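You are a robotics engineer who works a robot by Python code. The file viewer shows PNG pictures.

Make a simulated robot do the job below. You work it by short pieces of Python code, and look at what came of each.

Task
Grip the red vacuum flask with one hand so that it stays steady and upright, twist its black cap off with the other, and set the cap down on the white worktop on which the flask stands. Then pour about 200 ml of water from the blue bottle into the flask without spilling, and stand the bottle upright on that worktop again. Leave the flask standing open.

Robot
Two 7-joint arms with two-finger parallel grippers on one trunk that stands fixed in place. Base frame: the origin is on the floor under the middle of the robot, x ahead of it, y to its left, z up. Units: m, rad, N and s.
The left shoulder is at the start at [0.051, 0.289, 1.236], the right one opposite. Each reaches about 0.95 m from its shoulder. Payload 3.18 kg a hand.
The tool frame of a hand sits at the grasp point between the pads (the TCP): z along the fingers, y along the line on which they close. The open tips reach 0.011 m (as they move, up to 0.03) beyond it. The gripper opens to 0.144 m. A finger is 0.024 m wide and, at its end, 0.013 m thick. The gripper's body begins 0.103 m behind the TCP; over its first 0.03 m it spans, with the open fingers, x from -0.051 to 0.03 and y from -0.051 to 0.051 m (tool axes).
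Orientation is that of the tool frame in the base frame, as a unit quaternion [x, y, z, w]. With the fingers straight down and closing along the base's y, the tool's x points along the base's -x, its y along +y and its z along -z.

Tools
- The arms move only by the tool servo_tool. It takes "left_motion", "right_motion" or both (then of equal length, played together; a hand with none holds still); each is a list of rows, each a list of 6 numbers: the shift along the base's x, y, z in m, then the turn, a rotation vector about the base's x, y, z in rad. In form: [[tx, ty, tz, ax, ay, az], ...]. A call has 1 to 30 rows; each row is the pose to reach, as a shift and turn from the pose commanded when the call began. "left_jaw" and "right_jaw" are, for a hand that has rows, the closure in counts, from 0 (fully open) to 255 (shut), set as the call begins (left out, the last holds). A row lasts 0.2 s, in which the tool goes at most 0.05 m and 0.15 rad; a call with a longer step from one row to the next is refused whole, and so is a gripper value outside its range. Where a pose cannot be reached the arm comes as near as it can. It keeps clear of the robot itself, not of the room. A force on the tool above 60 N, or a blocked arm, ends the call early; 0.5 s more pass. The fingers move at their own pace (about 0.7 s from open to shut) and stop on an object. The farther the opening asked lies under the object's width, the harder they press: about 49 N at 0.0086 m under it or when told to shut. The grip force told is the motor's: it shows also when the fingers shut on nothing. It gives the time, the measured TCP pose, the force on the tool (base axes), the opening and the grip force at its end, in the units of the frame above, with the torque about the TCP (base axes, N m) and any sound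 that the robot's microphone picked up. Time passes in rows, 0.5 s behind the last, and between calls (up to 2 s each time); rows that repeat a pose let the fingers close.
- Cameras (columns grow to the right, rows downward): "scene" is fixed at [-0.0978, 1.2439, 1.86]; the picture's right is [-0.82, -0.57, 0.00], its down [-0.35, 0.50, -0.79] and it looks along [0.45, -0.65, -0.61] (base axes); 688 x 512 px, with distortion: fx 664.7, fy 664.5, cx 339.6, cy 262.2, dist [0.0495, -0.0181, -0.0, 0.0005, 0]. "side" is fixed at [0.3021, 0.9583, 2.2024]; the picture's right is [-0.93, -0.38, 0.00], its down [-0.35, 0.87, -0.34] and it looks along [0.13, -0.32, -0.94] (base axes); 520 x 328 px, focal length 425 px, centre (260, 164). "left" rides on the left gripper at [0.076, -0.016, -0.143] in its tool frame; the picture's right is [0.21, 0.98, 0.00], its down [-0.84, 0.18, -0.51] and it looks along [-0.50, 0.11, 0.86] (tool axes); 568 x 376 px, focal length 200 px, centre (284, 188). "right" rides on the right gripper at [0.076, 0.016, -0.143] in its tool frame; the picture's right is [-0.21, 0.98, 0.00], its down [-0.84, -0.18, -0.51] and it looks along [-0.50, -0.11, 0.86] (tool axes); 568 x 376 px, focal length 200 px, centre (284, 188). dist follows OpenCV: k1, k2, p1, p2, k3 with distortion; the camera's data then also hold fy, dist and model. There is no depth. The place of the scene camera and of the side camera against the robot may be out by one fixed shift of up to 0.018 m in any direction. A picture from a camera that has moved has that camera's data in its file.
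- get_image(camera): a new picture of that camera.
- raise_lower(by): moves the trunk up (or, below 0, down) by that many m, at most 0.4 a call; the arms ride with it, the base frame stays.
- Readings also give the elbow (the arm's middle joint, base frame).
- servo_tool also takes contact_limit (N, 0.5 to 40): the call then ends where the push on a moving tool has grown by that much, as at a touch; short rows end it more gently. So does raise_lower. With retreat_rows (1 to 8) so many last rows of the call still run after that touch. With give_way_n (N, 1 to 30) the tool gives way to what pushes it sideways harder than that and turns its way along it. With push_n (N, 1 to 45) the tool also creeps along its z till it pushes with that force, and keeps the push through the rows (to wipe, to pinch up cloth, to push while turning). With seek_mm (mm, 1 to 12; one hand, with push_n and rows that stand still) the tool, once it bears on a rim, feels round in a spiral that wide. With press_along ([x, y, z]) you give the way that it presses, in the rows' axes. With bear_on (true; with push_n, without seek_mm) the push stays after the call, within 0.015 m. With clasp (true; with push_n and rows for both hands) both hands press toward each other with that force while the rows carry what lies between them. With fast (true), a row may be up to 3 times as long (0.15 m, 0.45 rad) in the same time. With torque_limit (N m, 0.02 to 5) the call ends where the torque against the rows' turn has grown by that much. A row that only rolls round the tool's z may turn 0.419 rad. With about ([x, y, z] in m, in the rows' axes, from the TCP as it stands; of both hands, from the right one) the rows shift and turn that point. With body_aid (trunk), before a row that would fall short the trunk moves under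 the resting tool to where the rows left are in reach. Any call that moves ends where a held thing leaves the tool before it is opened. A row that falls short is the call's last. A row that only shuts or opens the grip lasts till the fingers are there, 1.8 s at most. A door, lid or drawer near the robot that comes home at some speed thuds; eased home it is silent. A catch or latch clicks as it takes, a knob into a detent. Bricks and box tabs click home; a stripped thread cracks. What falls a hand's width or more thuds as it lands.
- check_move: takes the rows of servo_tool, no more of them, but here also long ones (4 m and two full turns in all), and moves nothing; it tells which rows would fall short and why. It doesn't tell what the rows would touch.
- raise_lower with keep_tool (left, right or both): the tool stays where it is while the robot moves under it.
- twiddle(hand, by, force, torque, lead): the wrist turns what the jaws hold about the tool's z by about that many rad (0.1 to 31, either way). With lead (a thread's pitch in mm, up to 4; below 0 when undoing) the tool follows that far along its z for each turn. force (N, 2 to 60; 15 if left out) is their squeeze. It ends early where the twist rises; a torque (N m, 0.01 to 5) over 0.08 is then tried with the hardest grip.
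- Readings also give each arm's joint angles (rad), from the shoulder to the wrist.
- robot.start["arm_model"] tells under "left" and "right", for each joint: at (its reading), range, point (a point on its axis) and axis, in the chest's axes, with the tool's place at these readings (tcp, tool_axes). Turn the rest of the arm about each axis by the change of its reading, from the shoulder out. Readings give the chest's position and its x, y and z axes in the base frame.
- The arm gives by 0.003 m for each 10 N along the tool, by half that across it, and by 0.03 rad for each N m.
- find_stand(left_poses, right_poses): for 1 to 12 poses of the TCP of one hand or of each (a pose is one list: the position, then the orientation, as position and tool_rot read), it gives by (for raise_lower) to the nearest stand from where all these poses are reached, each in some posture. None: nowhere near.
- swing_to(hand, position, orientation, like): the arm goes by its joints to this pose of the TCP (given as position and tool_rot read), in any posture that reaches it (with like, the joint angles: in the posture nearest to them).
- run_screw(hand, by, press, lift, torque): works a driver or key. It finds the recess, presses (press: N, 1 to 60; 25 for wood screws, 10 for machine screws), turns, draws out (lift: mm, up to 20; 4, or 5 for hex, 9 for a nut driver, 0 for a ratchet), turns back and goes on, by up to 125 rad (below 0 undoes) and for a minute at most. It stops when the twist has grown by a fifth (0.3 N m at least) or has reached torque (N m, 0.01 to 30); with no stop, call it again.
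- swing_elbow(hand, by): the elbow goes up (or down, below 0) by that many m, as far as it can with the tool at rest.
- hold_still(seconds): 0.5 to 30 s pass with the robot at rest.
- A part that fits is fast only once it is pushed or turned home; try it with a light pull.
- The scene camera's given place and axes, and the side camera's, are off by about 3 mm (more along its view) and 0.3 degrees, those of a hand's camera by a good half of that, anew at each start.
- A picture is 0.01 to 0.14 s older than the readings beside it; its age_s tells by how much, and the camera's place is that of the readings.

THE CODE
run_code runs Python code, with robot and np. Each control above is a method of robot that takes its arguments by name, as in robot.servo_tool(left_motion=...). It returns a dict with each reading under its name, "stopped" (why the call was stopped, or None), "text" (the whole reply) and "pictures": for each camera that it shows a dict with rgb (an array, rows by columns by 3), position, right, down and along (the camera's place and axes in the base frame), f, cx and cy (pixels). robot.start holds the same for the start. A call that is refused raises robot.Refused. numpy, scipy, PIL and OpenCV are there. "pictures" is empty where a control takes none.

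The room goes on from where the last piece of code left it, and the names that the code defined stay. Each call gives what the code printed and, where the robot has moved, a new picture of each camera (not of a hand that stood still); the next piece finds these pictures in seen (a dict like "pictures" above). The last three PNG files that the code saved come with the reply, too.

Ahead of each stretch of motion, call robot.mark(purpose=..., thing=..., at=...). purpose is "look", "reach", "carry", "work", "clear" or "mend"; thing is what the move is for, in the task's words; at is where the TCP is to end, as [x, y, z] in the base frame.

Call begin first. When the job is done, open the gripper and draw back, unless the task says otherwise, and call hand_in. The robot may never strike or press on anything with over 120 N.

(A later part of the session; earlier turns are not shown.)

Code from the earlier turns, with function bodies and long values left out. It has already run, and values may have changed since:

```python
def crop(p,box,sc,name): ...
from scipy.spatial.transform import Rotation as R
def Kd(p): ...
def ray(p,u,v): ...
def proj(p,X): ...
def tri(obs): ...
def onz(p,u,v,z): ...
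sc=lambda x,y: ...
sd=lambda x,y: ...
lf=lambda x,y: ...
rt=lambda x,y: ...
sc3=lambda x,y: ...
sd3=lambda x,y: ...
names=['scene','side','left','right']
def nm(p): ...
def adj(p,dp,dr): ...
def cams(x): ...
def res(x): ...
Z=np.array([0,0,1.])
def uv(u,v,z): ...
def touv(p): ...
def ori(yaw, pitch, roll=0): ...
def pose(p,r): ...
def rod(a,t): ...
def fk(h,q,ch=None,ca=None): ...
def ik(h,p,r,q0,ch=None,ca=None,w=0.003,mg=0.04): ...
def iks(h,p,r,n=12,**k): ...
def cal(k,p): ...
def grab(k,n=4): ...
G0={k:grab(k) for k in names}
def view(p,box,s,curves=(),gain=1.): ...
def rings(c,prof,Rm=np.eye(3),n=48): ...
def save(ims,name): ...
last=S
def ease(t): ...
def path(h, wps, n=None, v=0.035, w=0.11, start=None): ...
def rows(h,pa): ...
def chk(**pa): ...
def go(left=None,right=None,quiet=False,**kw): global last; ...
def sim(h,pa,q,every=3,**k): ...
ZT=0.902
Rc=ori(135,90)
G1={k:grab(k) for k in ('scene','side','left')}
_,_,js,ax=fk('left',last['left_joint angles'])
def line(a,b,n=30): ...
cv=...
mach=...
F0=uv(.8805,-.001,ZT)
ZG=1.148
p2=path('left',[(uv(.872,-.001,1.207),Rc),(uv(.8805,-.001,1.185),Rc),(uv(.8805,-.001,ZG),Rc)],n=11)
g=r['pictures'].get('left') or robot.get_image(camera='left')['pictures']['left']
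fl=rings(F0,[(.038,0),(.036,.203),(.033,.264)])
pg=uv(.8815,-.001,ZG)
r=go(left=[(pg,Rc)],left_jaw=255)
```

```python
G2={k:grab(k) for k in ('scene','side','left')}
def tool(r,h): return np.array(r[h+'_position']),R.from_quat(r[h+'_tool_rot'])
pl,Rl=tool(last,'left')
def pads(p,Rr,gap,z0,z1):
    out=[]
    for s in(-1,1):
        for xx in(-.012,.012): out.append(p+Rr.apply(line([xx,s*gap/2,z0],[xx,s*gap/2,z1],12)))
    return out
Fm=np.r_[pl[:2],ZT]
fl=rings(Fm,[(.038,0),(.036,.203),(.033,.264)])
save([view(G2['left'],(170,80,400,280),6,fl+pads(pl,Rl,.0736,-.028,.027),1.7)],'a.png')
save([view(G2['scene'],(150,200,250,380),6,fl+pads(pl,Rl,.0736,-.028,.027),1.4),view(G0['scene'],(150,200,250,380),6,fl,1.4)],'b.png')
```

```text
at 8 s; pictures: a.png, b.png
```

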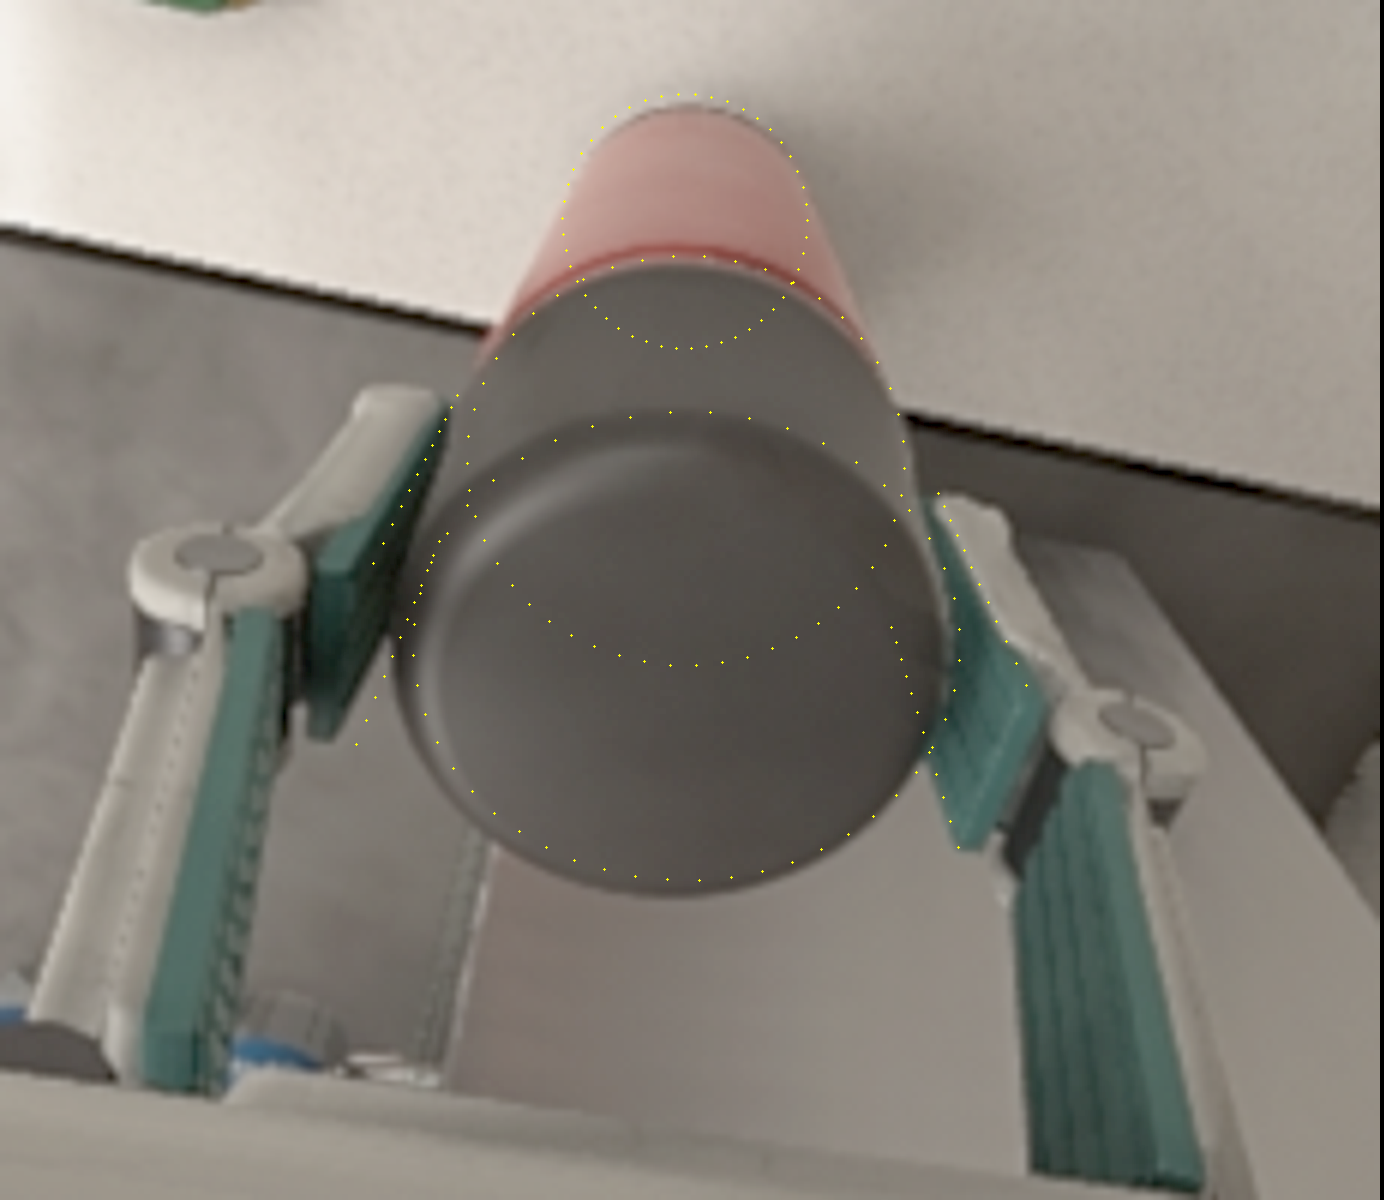

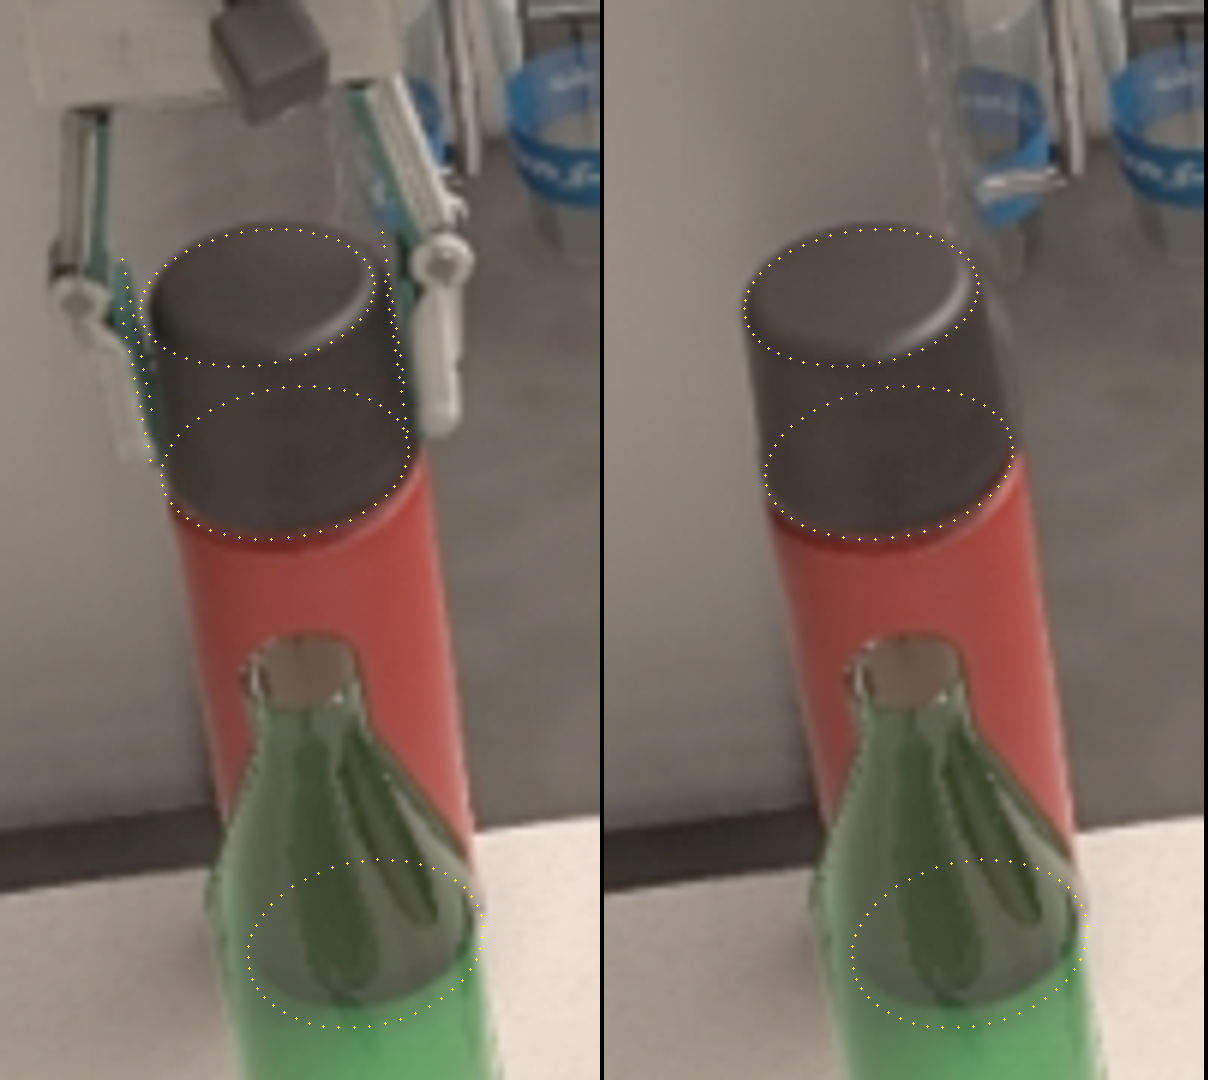

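```python
FC=np.array([.432,.432,ZT]); Rc2=ori(75,90)
Rr=ori(82,4); zr=Rr.apply([0,0,1]); PR=np.r_[FC[:2],1.045]-0.006*zr
p3=path('left',[(uv(.872,-.001,1.175),Rc),(uv(.80,-.001,1.198),ori(131,90)),(uv(.635,0,1.196),ori(80,90)),(np.r_[FC[:2],1.172],Rc2),(np.r_[FC[:2],ZG-.0005],Rc2)],n=24)
pr=path('right',[(PR-0.12*zr+[0,0,.005],Rr)],n=24)
print(touv(np.array([p for p,_ in p3]))[::2])
chk(left=p3,right=pr); chk(right=pr+path('right',[(PR,Rr)],start=pr[-1],n=6))
robot.mark(purpose='carry',thing='red vacuum flask',at=[.432,.432,ZG])
r=go(left=p3,right=pr,right_jaw=40)
```

```text
[[ 0.88   -0.001   1.1561]
 [ 0.8713 -0.001   1.1758]
 [ 0.8428 -0.001   1.19  ]
 [ 0.8008 -0.001   1.198 ]
 [ 0.7688 -0.0009  1.198 ]
 [ 0.7396 -0.0007  1.1979]
 [ 0.7127 -0.0005  1.1977]
 [ 0.6873 -0.0003  1.1973]
 [ 0.6623 -0.0001  1.1967]
 [ 0.6379 -0.      1.1961]
 [ 0.6122  0.      1.177 ]
 [ 0.6109  0.      1.1553]]
every row is in reach
right hand would fall short: row 30 (row 30: the arm would meet the robot's body; short by 0.006 m and 0.0 rad; the last pose is in reach with the trunk moved by -0.05 m; with body_aid the robot looks for a place from which the rows are in reach)
left err [0.1237 0.1212 0.0504] [0.0045 0.0009 0.908 ]
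right err [-0.0522 -0.1941  0.2257] [-0.9023 -0.7794  0.9687]
t: 9.6
left_position: [0.5557, 0.5532, 1.1979]
left_tool_rot: [0.446, 0.895, 0.001, -0.002]
left_wrist_force: [0.1, -1.0, 0.5]
left_wrist_torque: [0.01, -0.03, -0.01]
left_finger_gap: 0.0
left_grip_force: 37.6
left_joint angles: [-0.616, 2.292, 0.553, 1.229, -1.604, 1.937, 1.662]
left_elbow: [0.2207, 0.5516, 1.4256]
right_position: [0.3623, 0.1134, 1.2845]
right_tool_rot: [0.188, 0.955, 0.173, -0.153]
right_wrist_force: [0.3, -0.3, 0.0]
right_wrist_torque: [-0.01, -0.01, -0.01]
right_finger_gap: 0.1221
right_grip_force: 0.0
right_joint angles: [1.998, 0.108, -1.299, 1.522, -1.461, 1.789, -1.744]
right_elbow: [0.3795, -0.2997, 1.3918]
left joints allow a turn about the tool's z of: [4.538, -1.222]
right joints allow a turn about the tool's z of: [5.236, -1.222]
trunk travel left (down, up): [-0.315, 0.054]
chest position: [0.0316, 0.0003, 1.2367]
chest axes: [[1.0, 0.0, -0.0045], [0.0, 1.0, 0.0001], [0.0045, -0.0001, 1.0]]
stopped in row 9 (left hand): the held thing left the tool; the commanded pose is now the measured one
at 10 s; pictures: scene, right, left, side
```

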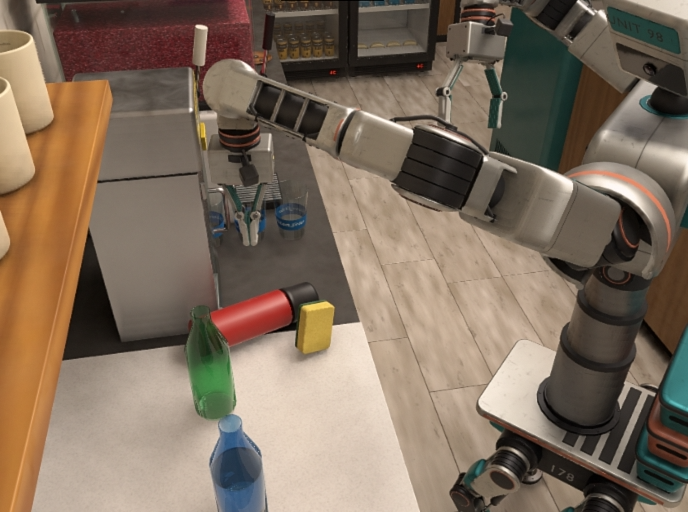

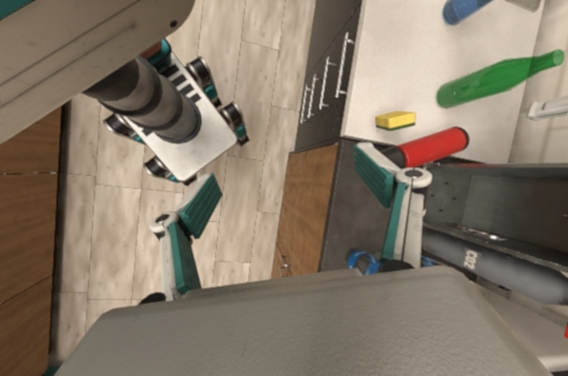

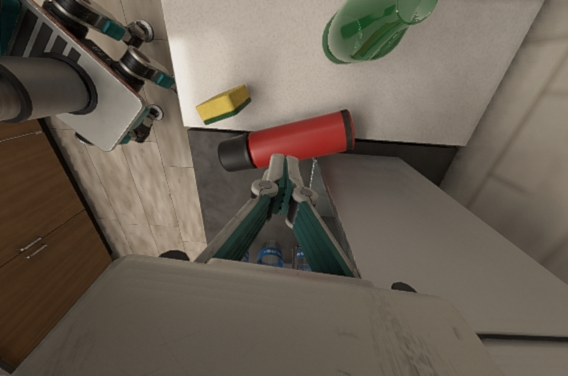

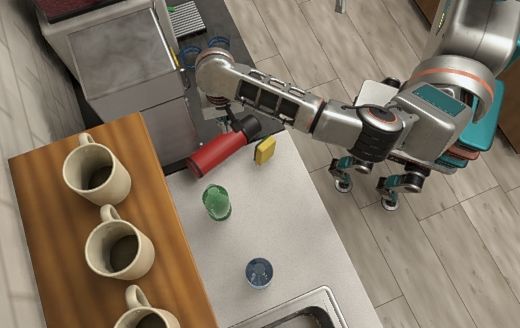

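```python
G3={k:grab(k,2) for k in names}
r=robot.get_image(camera='left'); print(r['text'])
save([view(G3['scene'],(140,240,400,440),4)],'a.png')
save([view(G3['left'],(130,0,450,260),4)],'b.png')
save([view(G3['side'],(150,70,330,250),4),view(G3['right'],(300,40,520,260),3)],'c.png')
```

```text
taken
at 10 s; pictures: a.png, b.png, c.png
```

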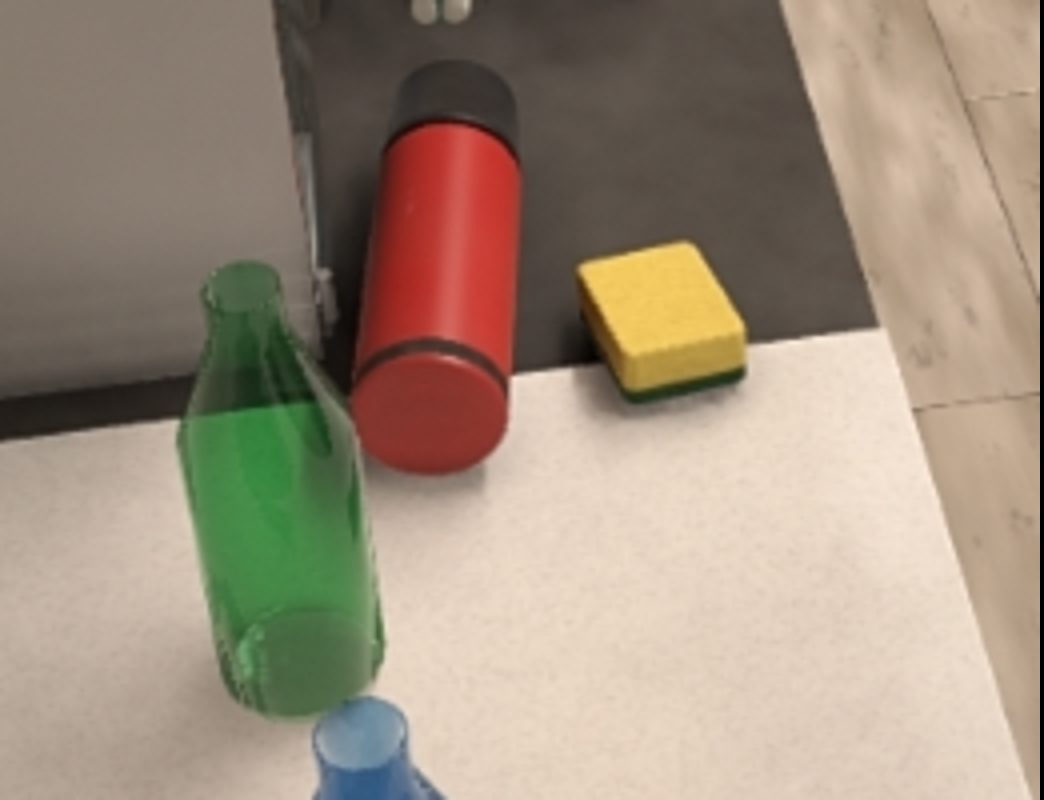

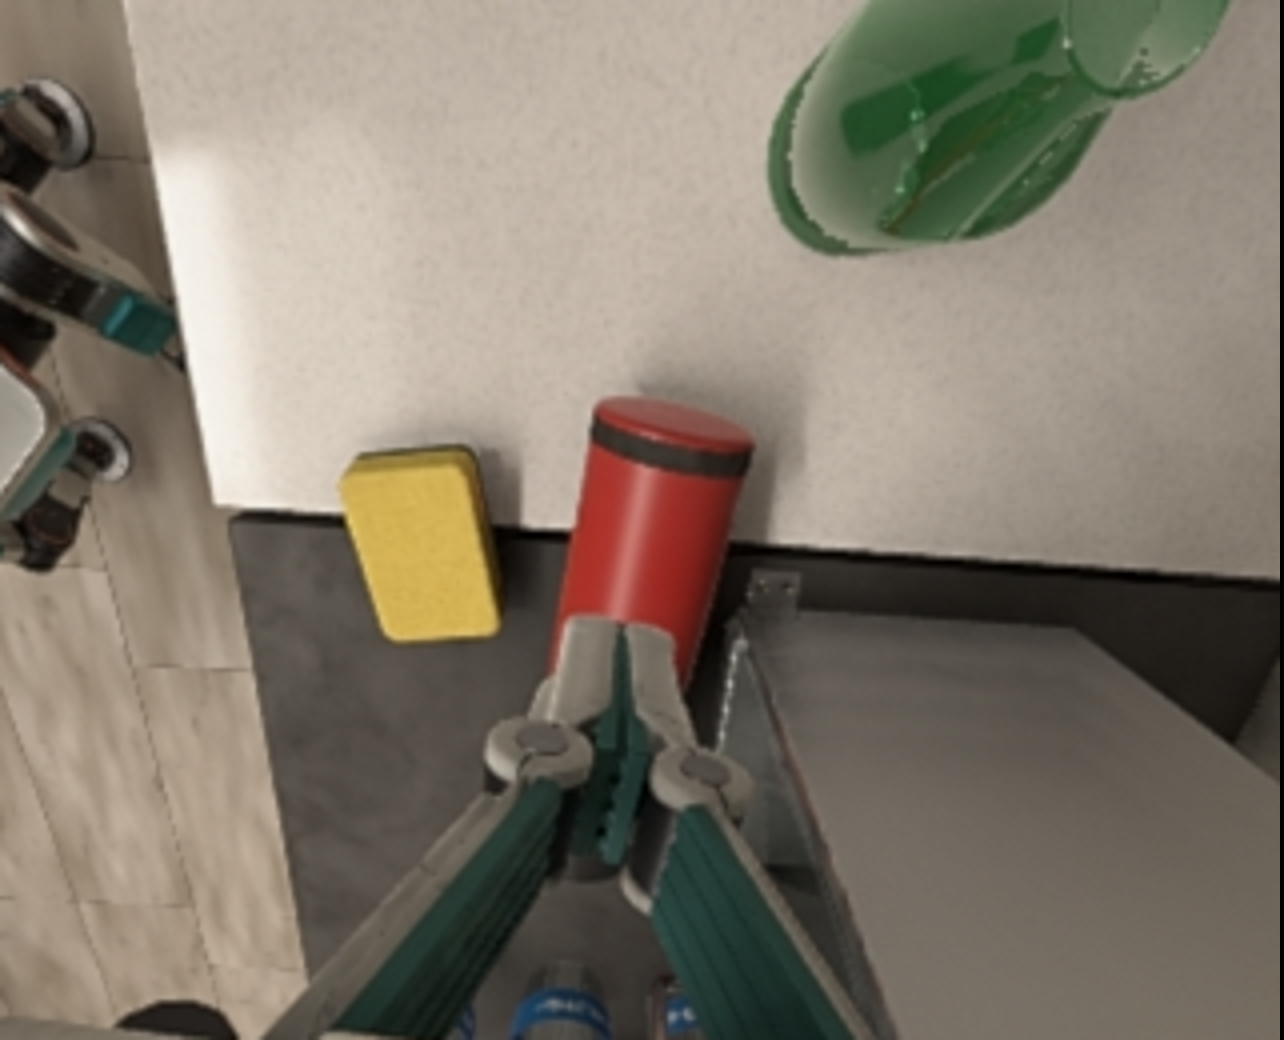

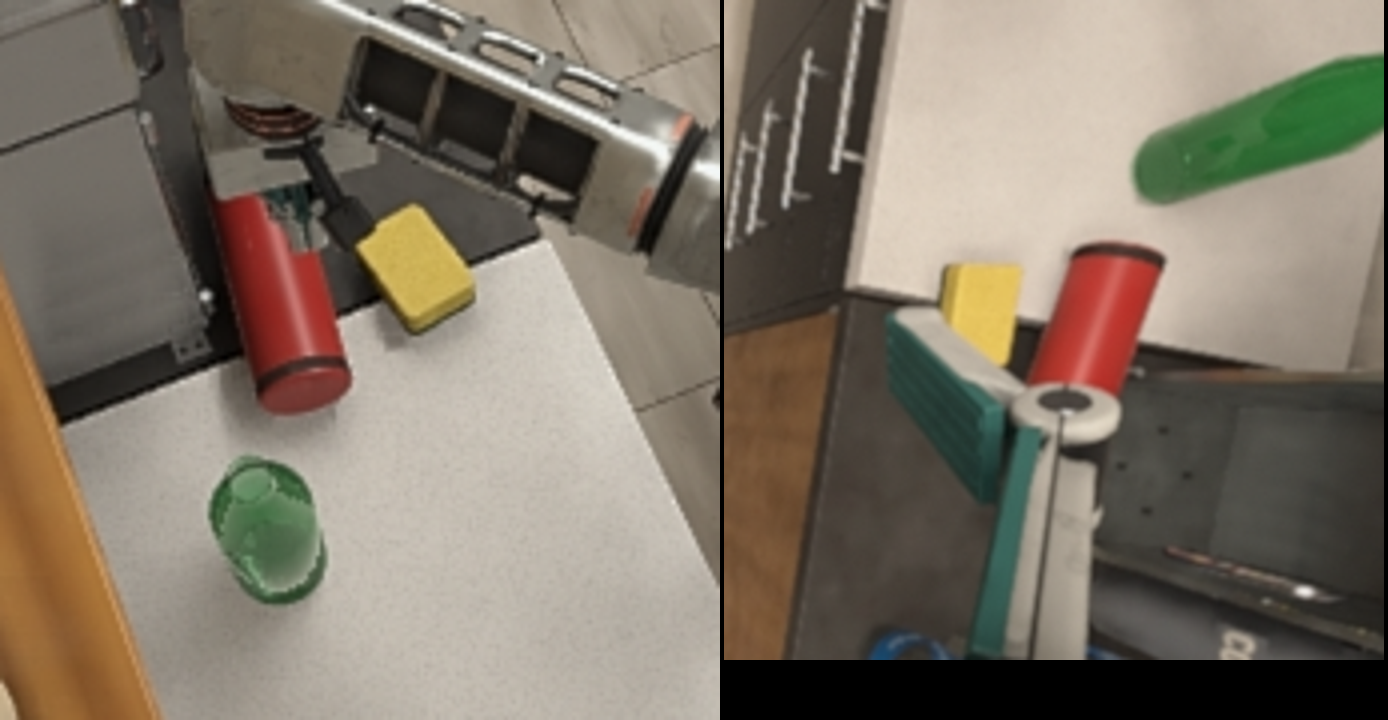

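```python
Gfall={k:cal(k,p) for k,p in last['pictures'].items()} if last['pictures'] else {}
print(list(Gfall), list(seen))
Gseen={k:cal(k,p) for k,p in seen.items()}
G4={k:grab(k,3) for k in names}
save([view(G3['scene'],(180,240,380,400),4),view(G4['scene'],(180,240,380,400),4)],'a.png')
save([view(G3['left'],(180,60,380,240),4),view(G4['left'],(180,60,380,240),4)],'b.png')
for nme,g in (('fall',Gfall),('seen',Gseen)): print(nme,{k:p.get('age_s') for k,p in g.items()})
g=Gfall or Gseen
save([view(g['scene'],(260,270,360,380),4),view(g['side'],(225,100,300,190),5),view(g['left'],(180,70,270,180),4),view(g['right'],(360,90,440,170),5)],'c.png')
```

```text
[] ['scene', 'right', 'left', 'side']
fall {}
seen {'scene': 0.024, 'right': 0.016, 'left': 0.043, 'side': 0.044}
at 10 s; pictures: a.png, b.png, c.png
```

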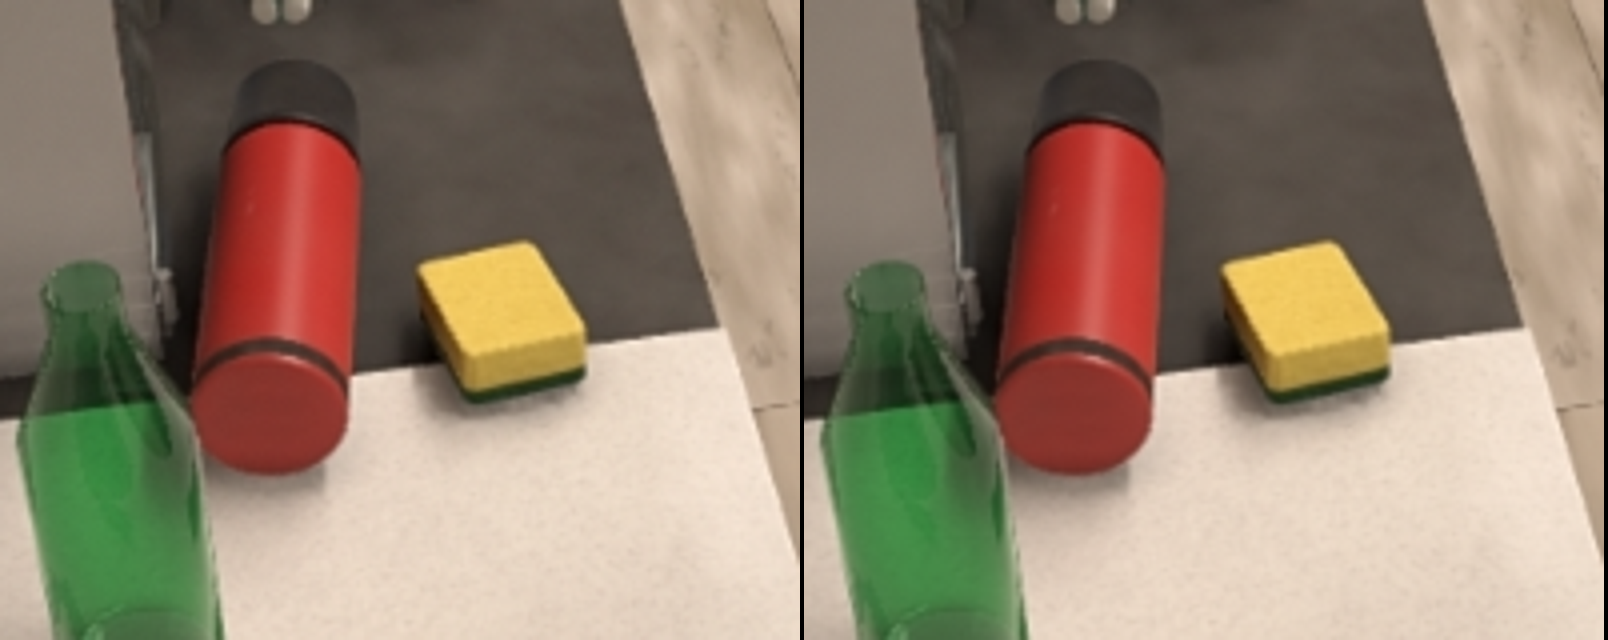

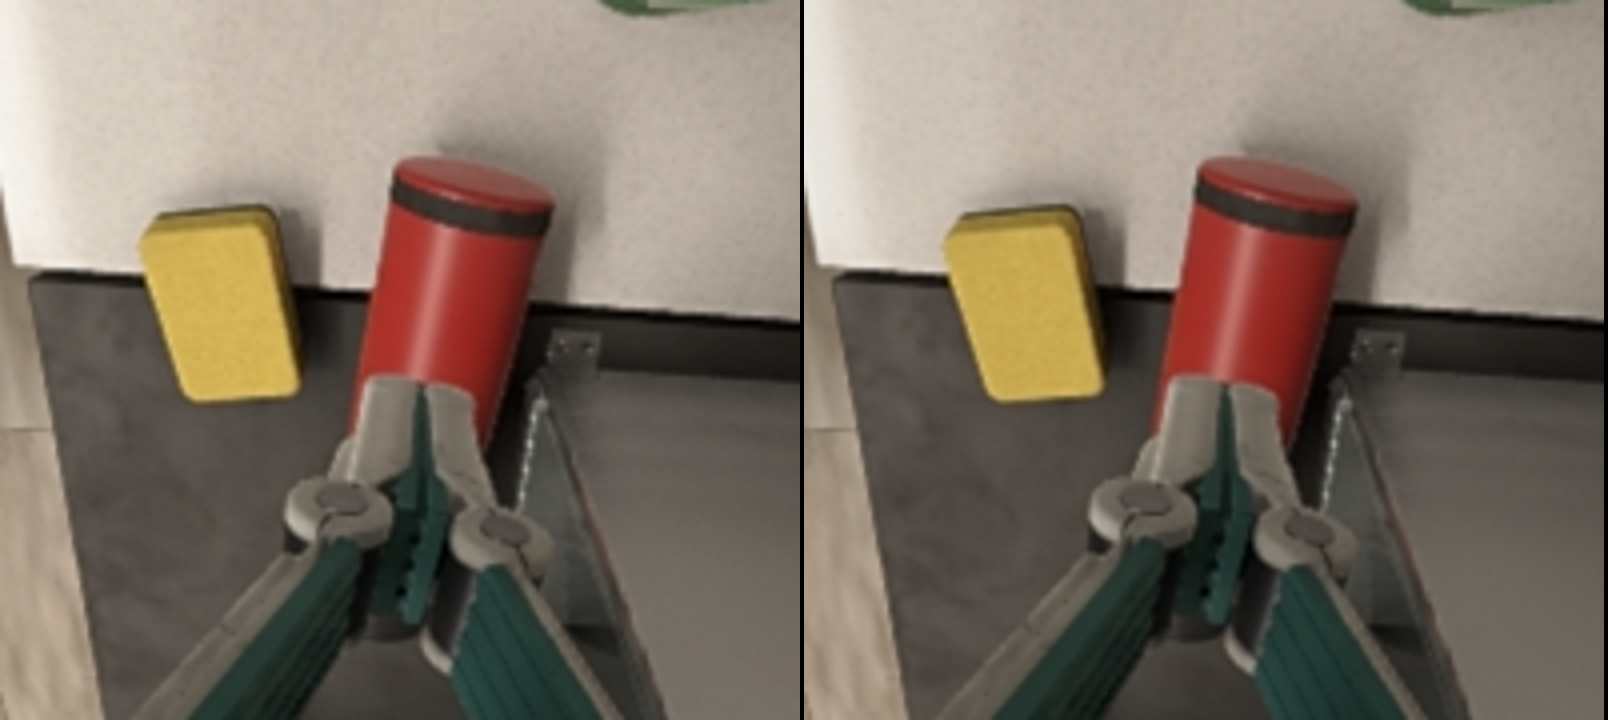

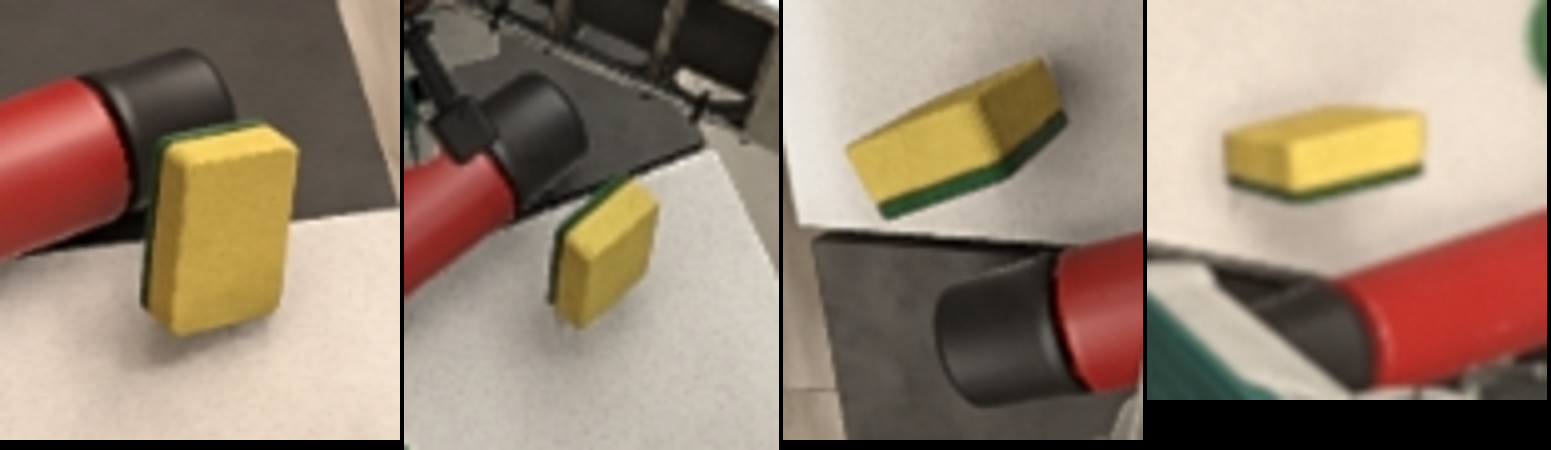

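```python
a=lambda x,y:(G4['scene'],140+x/4,240+y/4)
b=lambda x,y:(G4['left'],130+x/4,y/4)
c=lambda x,y:(G4['side'],150+x/4,70+y/4)
d=lambda x,y:(G4['right'],300+(x-724)/3,40+y/3)
X,e=tri([a(430,412),b(675,423),c(307,391)]); print('flask bottom',touv(X),e); fb=X
sp=[]
for ob in ([a(748,326),b(339,478),c(477,278),d(954,266)],[a(625,357),b(468,462),c(414,317),d(1021,265)],[a(691,238),b(385,644),c(417,202)],[a(575,266),b(499,637),c(355,241)]):
    X,e=tri(ob); sp.append(X); print('sponge',touv(X),e)
print('hinge',touv(tri([b(775,585),c(188,347)])[0]))
print('door', touv(onz(G4['left'],130+738/4,622/4,.91)), touv(onz(G4['left'],130+720/4,740/4,.91)))
print('captop',[touv(onz(*a(457,112),z)) for z in (.92,.93,.94)])
def frame(ax):
    ax=ax/np.linalg.norm(ax); x=np.cross(ax,Z) if abs(ax[2])<.99 else np.cross([0,1,0],ax); x/=np.linalg.norm(x); return np.array([x,np.cross(ax,x),ax]).T
ft=onz(*a(457,112),.925); print(np.linalg.norm(ft-fb))
fl=rings(fb,[(.037,0),(.039,.016),(.0385,.1),(.0385,.198),(.034,.262)],frame(ft-fb))
save([view(G4['scene'],(200,240,300,370),6,fl,1.4),view(G4['left'],(250,85,340,230),6,fl,1.4),view(G4['side'],(185,90,255,185),6,fl,1.4)],'a.png')
pl1=np.array([0.5492,0.5538,1.222]); Rl1=R.from_quat([0.384,0.923,0,-0.001])
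save([view(G1['left'],(140,120,420,300),5,pads(pl1,Rl1,.1099,-.034,.021),1.4)],'b.png')
print('fall bottom',touv(tri([(Gseen['left'],350,130),(Gseen['side'],193,167),(Gseen['right'],461,138)])[0]))
```

```text
flask bottom [0.8074 0.0257 0.9523] [[-0.3, 0.1], [-0.7, -0.3], [-0.3, 0.0]]
sponge [ 0.6467 -0.013   0.9421] [[-0.2, 1.2], [-2.2, 0.5], [-0.2, 0.5], [0.8, 0.7]]
sponge [0.7096 0.0001 0.947 ] [[0.1, 0.2], [-2.2, 0.2], [-1.0, 0.8], [0.2, 0.2]]
sponge [ 0.6623 -0.1013  0.93  ] [[-0.2, 0.2], [-0.5, -0.2], [-0.2, -0.1]]
sponge [ 0.7242 -0.0904  0.9304] [[0.2, 0.1], [-0.8, -1.2], [-0.9, -0.5]]
hinge [ 0.8789 -0.0641  0.901 ]
door [ 0.8589 -0.083   0.91  ] [ 0.8591 -0.1601  0.91  ]
captop [array([ 0.7739, -0.2451,  0.92  ]), array([ 0.7741, -0.2323,  0.93  ]), array([ 0.7744, -0.2194,  0.94  ])]
0.2678786436628945
fall bottom [ 0.9005 -0.0036  0.9737]
at 10 s; pictures: a.png, b.png
```

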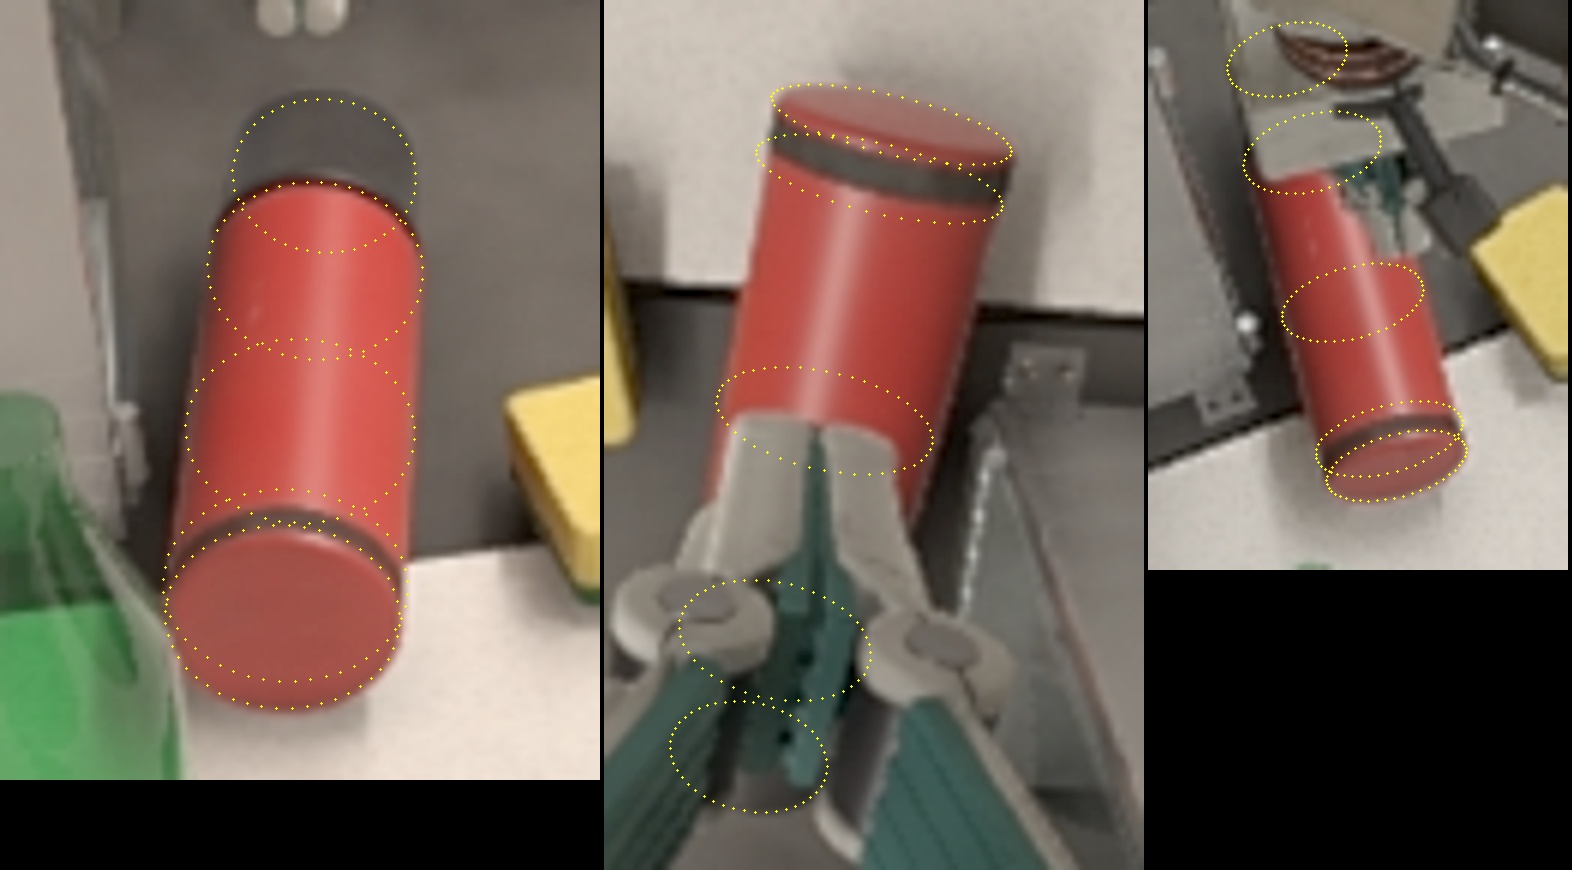

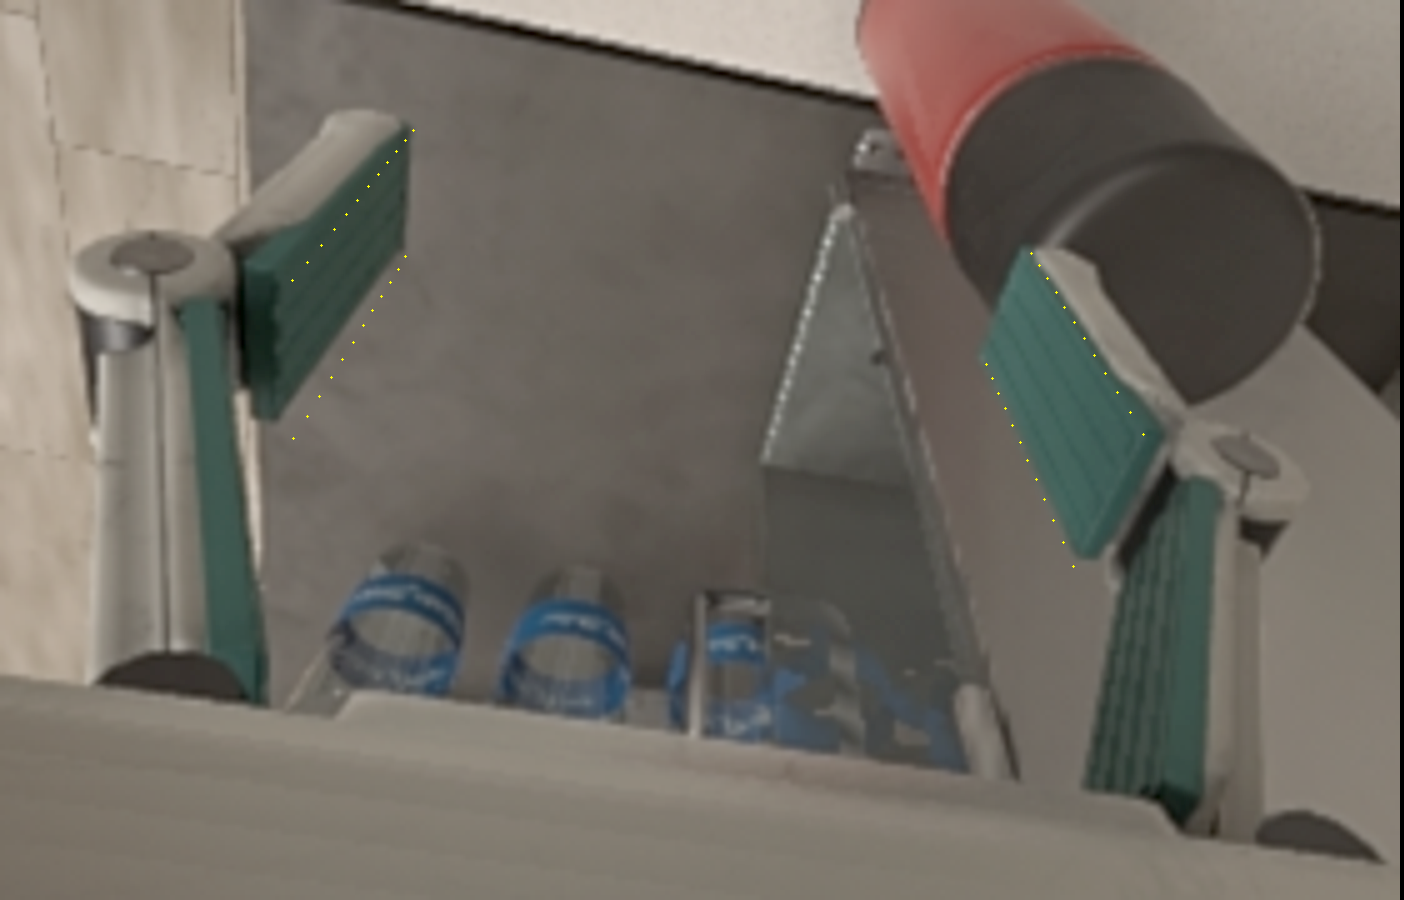

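```python
sp=np.array(sp); Ls=(sp[0]+sp[1]-sp[2]-sp[3])/2; Ws=(sp[1]+sp[3]-sp[0]-sp[2])/2; print(np.linalg.norm(Ls),np.linalg.norm(Ws))
Ls/=np.linalg.norm(Ls); Ws-=Ls*(Ws@Ls); Ws/=np.linalg.norm(Ws); Ns=np.cross(Ws,Ls); SC=sp.mean(0)-.016*Ns
print(touv(Ls),touv(Ws),touv(Ns),touv(SC))
def frm(x,z):
    z=z/np.linalg.norm(z); x=x-z*(x@z); x/=np.linalg.norm(x); return R.from_matrix(np.array([x,np.cross(z,x),z]).T)
e=np.radians(14); zt_=Ws*np.cos(e)-Ns*np.sin(e); Rs=frm(-Ns,zt_); PS=SC-.010*zt_
fa=(ft-fb)/np.linalg.norm(ft-fb); side=np.cross(Z,fa); side/=np.linalg.norm(side); upf=np.cross(fa,side); print(touv(fa),touv(side),touv(upf))
be=np.radians(22); zf=-upf*np.cos(be)+side*np.sin(be); Rf=frm(fa,zf); GF=fb+.115*fa; PF=GF-.006*zf
q0=last['left_joint angles']
s1=path('left',[(uv(.66,-.03,1.06),ori(20,55,180)),(PS-.07*zt_+[0,0,.01],Rs)],n=26)
print('to sponge'); q=sim('left',s1,q0); chk(left=s1)
s2=path('left',[(PS,Rs)],start=s1[-1]); q=sim('left',s2,q); qs=q
for sg in(1,-1):
    print('roll',sg)
    s3=path('left',[(PS+[0,0,.07],Rs),(uv(.68,.02,1.04),ori(48,20,sg*90)),(uv(.70,.083,.99),ori(45,23,0)),(uv(.70,.083,.94),ori(45,23,0))],start=s2[-1],n=30)
    q=sim('left',s3,qs)
    print('to flask')
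    s4=path('left',[(uv(.68,.07,1.0),ori(45,30,0)),(PF-.08*zf,Rf),(PF,Rf)],start=s3[-1]); q=sim('left',s4,q)
    print('upright')
    s5=path('left',[(PF+uv(-.02,0,.06),Rf),(uv(.68,-.03,1.08),ori(-25,0)),(np.r_[FC[:2],1.02],ori(-20,0))],start=s4[-1]); q=sim('left',s5,q)
```

```text
0.09181502982723497 0.06362253506908074
[-0.1647  0.9739  0.1563] [0.9863 0.1609 0.0365] [-0.0104 -0.1602  0.987 ] [ 0.6859 -0.0486  0.9216]
[-0.1246 -0.9869 -0.1021] [ 0.9921 -0.1253 -0.    ] [-0.0128 -0.1013  0.9948]
to sponge
0 [-0.6   2.27  0.56  1.27 -1.61  1.91  1.73] 0.0 elbow [0.21 0.56 1.42]
3 [-0.54  2.15  0.59  1.46 -1.65  1.81  2.05] 0.0 elbow [0.18 0.58 1.41]
6 [-0.46  1.99  0.61  1.72 -1.76  1.68  2.51] 0.0 elbow [0.15 0.61 1.37]
9 [-0.93  1.74  1.22  2.   -2.15  1.8   2.96] 0.0006 elbow [0.13 0.64 1.28]
12 [-1.11  1.64  1.41  2.02 -2.14  1.79  2.96] 0.0919 elbow [0.1  0.65 1.26]
15 [ 0.06  0.97  0.4   2.32 -2.82  2.13  2.96] 0.1016 elbow [0.09 0.6  1.04]
18 [-0.35  0.52  0.62  2.47 -2.82  1.48  2.96] 0.1655 elbow [-0.03  0.49  0.94]
21 [-0.4  -0.36  0.44  2.33 -2.82  0.42  2.43] 0.1542 elbow [-0.06  0.17  0.91]
24 [-0.4  -0.36  0.35  2.18 -2.82  0.05  2.51] 0.1549 elbow [-0.06  0.17  0.91]
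25 [-0.18 -0.36 -0.12  2.15 -1.12 -1.23  1.14] 0.0002 elbow [0.02 0.16 0.9 ]
left hand would fall short: row 11, 12, 13, 14, 15, 16, 17, 18, 19, 20, 21, 22, 23, 24, 25, 26 (row 11: joint 7 at its end (1 is at the shoulder); short by 0.012 m and 0.087 rad; another posture of the arm reaches the last pose; with body_aid the robot looks for a place from which the rows are in reach)
0 [-0.16 -0.35 -0.08  2.13 -1.1  -1.21  1.13] 0.0 elbow [0.03 0.16 0.89]
3 [-0.07 -0.27  0.04  2.03 -1.   -1.16  1.12] 0.0 elbow [0.06 0.19 0.88]
roll 1
0 [-0.06 -0.28  0.03  2.07 -0.98 -1.18  1.07] 0.0 elbow [0.06 0.19 0.88]
3 [ 0.02 -0.31  0.03  2.18 -0.89 -1.25  0.94] 0.0 elbow [0.09 0.18 0.89]
6 [ 0.06 -0.36  0.07  2.24 -0.82 -1.28  1.14] 0.0 elbow [0.1  0.16 0.9 ]
9 [ 0.09 -0.36  0.11  2.33 -0.66 -1.35  1.43] 0.0 elbow [0.11 0.16 0.9 ]
12 [ 0.1  -0.36  0.2   2.43 -0.47 -1.39  1.75] 0.0 elbow [0.11 0.17 0.9 ]
15 [ 0.11 -0.36  0.3   2.47 -0.32 -1.38  2.12] 0.0077 elbow [0.12 0.17 0.9 ]
18 [ 0.14 -0.36  0.4   2.47 -0.22 -1.38  2.53] 0.0143 elbow [0.13 0.17 0.9 ]
21 [ 0.14 -0.36  0.52  2.47 -0.09 -1.36  2.88] 0.0155 elbow [0.13 0.17 0.9 ]
24 [ 0.18 -0.36  0.76  2.47  0.25 -1.36  2.96] 0.0312 elbow [0.14 0.18 0.9 ]
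27 [ 0.15 -0.36  0.9   2.42  0.48 -1.27  2.96] 0.0558 elbow [0.12 0.18 0.89]
29 [ 0.02 -0.36  0.85  2.34  0.46 -1.06  2.96] 0.053 elbow [0.08 0.18 0.89]
to flask
0 [ 0.05 -0.36  0.86  2.37  0.48 -1.14  2.96] 0.0571 elbow [0.09 0.18 0.89]
3 [ 0.42 -0.36  1.01  2.47  0.51 -1.7   2.96] 0.0739 elbow [0.21 0.19 0.92]
6 [ 0.46 -0.36  0.9   2.47  0.4  -1.83  2.96] 0.0581 elbow [0.22 0.18 0.93]
9 [ 0.45 -0.36  0.73  2.47  0.3  -1.98  2.96] 0.0286 elbow [0.22 0.18 0.93]
12 [ 0.51 -0.35  0.62  2.44  0.28 -2.19  2.93] 0.0 elbow [0.24 0.18 0.94]
15 [ 0.63 -0.3   0.58  2.28  0.3  -2.37  2.81] 0.0 elbow [0.28 0.2  0.97]
18 [ 0.73 -0.25  0.54  2.08  0.31 -2.49  2.7 ] 0.0 elbow [0.31 0.21 0.99]
21 [ 0.82 -0.2   0.5   1.88  0.32 -2.58  2.6 ] 0.0 elbow [0.33 0.23 1.01]
24 [ 0.87 -0.16  0.46  1.72  0.34 -2.63  2.53] 0.0 elbow [0.35 0.24 1.02]
27 [ 0.78 -0.08  0.43  1.65  0.37 -2.49  2.52] 0.0 elbow [0.33 0.27 1.  ]
29 [ 0.74 -0.04  0.41  1.61  0.38 -2.41  2.51] 0.0 elbow [0.32 0.29 0.99]
upright
0 [ 0.76 -0.05  0.42  1.63  0.38 -2.44  2.51] 0.0 elbow [0.32 0.28 0.99]
3 [ 0.84 -0.12  0.46  1.69  0.35 -2.58  2.52] 0.0 elbow [0.34 0.26 1.01]
6 [ 0.9  -0.19  0.61  1.82  0.43 -2.64  2.49] 0.0 elbow [0.35 0.24 1.03]
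9 [ 1.02 -0.27  0.85  1.94  0.56 -2.72  2.45] 0.0 elbow [0.37 0.21 1.06]
12 [ 1.21 -0.32  1.18  2.04  0.7  -2.82  2.4 ] 0.0 elbow [0.39 0.2  1.12]
15 [ 1.55 -0.29  1.64  2.1   0.62 -2.82  2.12] 0.0 elbow [0.41 0.21 1.23]
18 [ 1.85 -0.08  2.05  2.14  0.47 -2.82  1.82] 0.0 elbow [0.41 0.29 1.32]
21 [ 2.02  0.22  2.33  2.15  0.29 -2.82  1.55] 0.0 elbow [0.38 0.39 1.37]
24 [ 2.05  0.38  2.44  2.22  0.18 -2.82  1.34] 0.0 elbow [0.36 0.44 1.36]
27 [ 1.98  0.51  2.53  2.29  0.1  -2.82  1.13] 0.0032 elbow [0.34 0.48 1.33]
28 [ 1.97  0.53  2.53  2.3   0.09 -2.82  1.1 ] 0.0073 elbow [0.34 0.49 1.33]
roll -1
0 [-0.06 -0.27  0.03  2.07 -0.98 -1.18  1.07] 0.0 elbow [0.06 0.19 0.88]
3 [ 0.01 -0.29  0.02  2.18 -0.88 -1.26  0.88] 0.0 elbow [0.08 0.18 0.89]
6 [ 0.01 -0.21 -0.01  2.26 -0.73 -1.36  0.52] 0.0 elbow [0.09 0.21 0.88]
9 [ 0.01 -0.09 -0.    2.37 -0.5  -1.51  0.11] 0.0 elbow [0.08 0.26 0.87]
12 [ 0.    0.04  0.04  2.47 -0.23 -1.7  -0.28] 0.0 elbow [0.08 0.31 0.87]
15 [ 0.    0.2   0.05  2.47 -0.05 -1.86 -0.59] 0.0108 elbow [0.08 0.36 0.88]
18 [-0.07  0.42  0.06  2.47  0.13 -1.93 -0.82] 0.0172 elbow [0.06 0.44 0.9 ]
21 [-0.19  0.66  0.06  2.47  0.28 -1.95 -0.98] 0.0166 elbow [0.03 0.51 0.95]
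24 [-0.3   0.87  0.05  2.47  0.36 -1.94 -1.09] 0.0103 elbow [0.01 0.57 1.  ]
27 [-0.38  0.98  0.01  2.47  0.35 -1.92 -1.14] 0.0 elbow [0.   0.59 1.04]
29 [-0.39  0.97 -0.08  2.4   0.23 -1.84 -1.1 ] 0.0 elbow [-0.    0.59  1.03]
to flask
0 [-0.38  0.96 -0.05  2.43  0.29 -1.87 -1.12] 0.0 elbow [0.   0.59 1.03]
3 [-0.18  0.91 -0.04  2.47  0.62 -2.15 -1.16] 0.0194 elbow [0.04 0.58 1.01]
6 [-0.07  1.12 -0.12  2.47  0.91 -2.18 -1.12] 0.0261 elbow [0.07 0.62 1.07]
9 [ 0.07  1.32 -0.22  2.47  1.1  -2.05 -1.29] 0.0172 elbow [0.09 0.64 1.14]
12 [ 0.23  1.3  -0.28  2.44  1.25 -2.03 -1.61] 0.0 elbow [0.1  0.64 1.14]
15 [ 0.49  1.15 -0.38  2.28  1.46 -2.18 -1.95] 0.0 elbow [0.15 0.62 1.11]
18 [ 0.7   1.02 -0.49  2.08  1.63 -2.35 -2.22] 0.0 elbow [0.2  0.59 1.1 ]
21 [ 0.86  0.91 -0.58  1.88  1.76 -2.5  -2.42] 0.0 elbow [0.25 0.57 1.1 ]
24 [ 0.97  0.84 -0.65  1.72  1.84 -2.61 -2.58] 0.0 elbow [0.28 0.55 1.11]
27 [ 0.84  0.79 -0.56  1.65  1.59 -2.44 -2.8 ] 0.0 elbow [0.27 0.54 1.08]
29 [ 0.8   0.78 -0.54  1.61  1.48 -2.34 -2.89] 0.0 elbow [0.26 0.53 1.07]
upright
0 [ 0.82  0.78 -0.55  1.63  1.52 -2.38 -2.86] 0.0 elbow [0.27 0.53 1.07]
3 [ 0.92  0.83 -0.61  1.69  1.74 -2.53 -2.69] 0.0 elbow [0.27 0.55 1.1 ]
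6 [ 0.82  0.9  -0.46  1.82  1.74 -2.38 -2.72] 0.0 elbow [0.24 0.57 1.09]
9 [ 0.6   0.95 -0.18  1.94  1.69 -2.13 -2.83] 0.0 elbow [0.2  0.58 1.08]
12 [ 0.33  0.85  0.2   2.04  1.66 -1.95 -2.96] 0.0 elbow [0.16 0.57 1.02]
15 [ 0.54  0.15  0.74  2.1   1.83 -2.67 -2.96] 0.0001 elbow [0.25 0.37 0.94]
18 [ 0.63 -0.04  1.04  2.14  2.03 -2.8  -2.96] 0.0 elbow [0.28 0.3  0.95]
21 [ 0.67 -0.16  1.27  2.15  2.22 -2.81 -2.96] 0.0 elbow [0.28 0.26 0.96]
24 [ 0.62 -0.24  1.39  2.23  2.34 -2.82 -2.96] 0.0018 elbow [0.27 0.23 0.95]
27 [ 0.52 -0.3   1.46  2.29  2.44 -2.82 -2.96] 0.0133 elbow [0.23 0.21 0.93]
28 [ 0.5  -0.31  1.47  2.31  2.46 -2.82 -2.96] 0.0158 elbow [0.22 0.21 0.92]
at 10 s; pictures: scene, side
```

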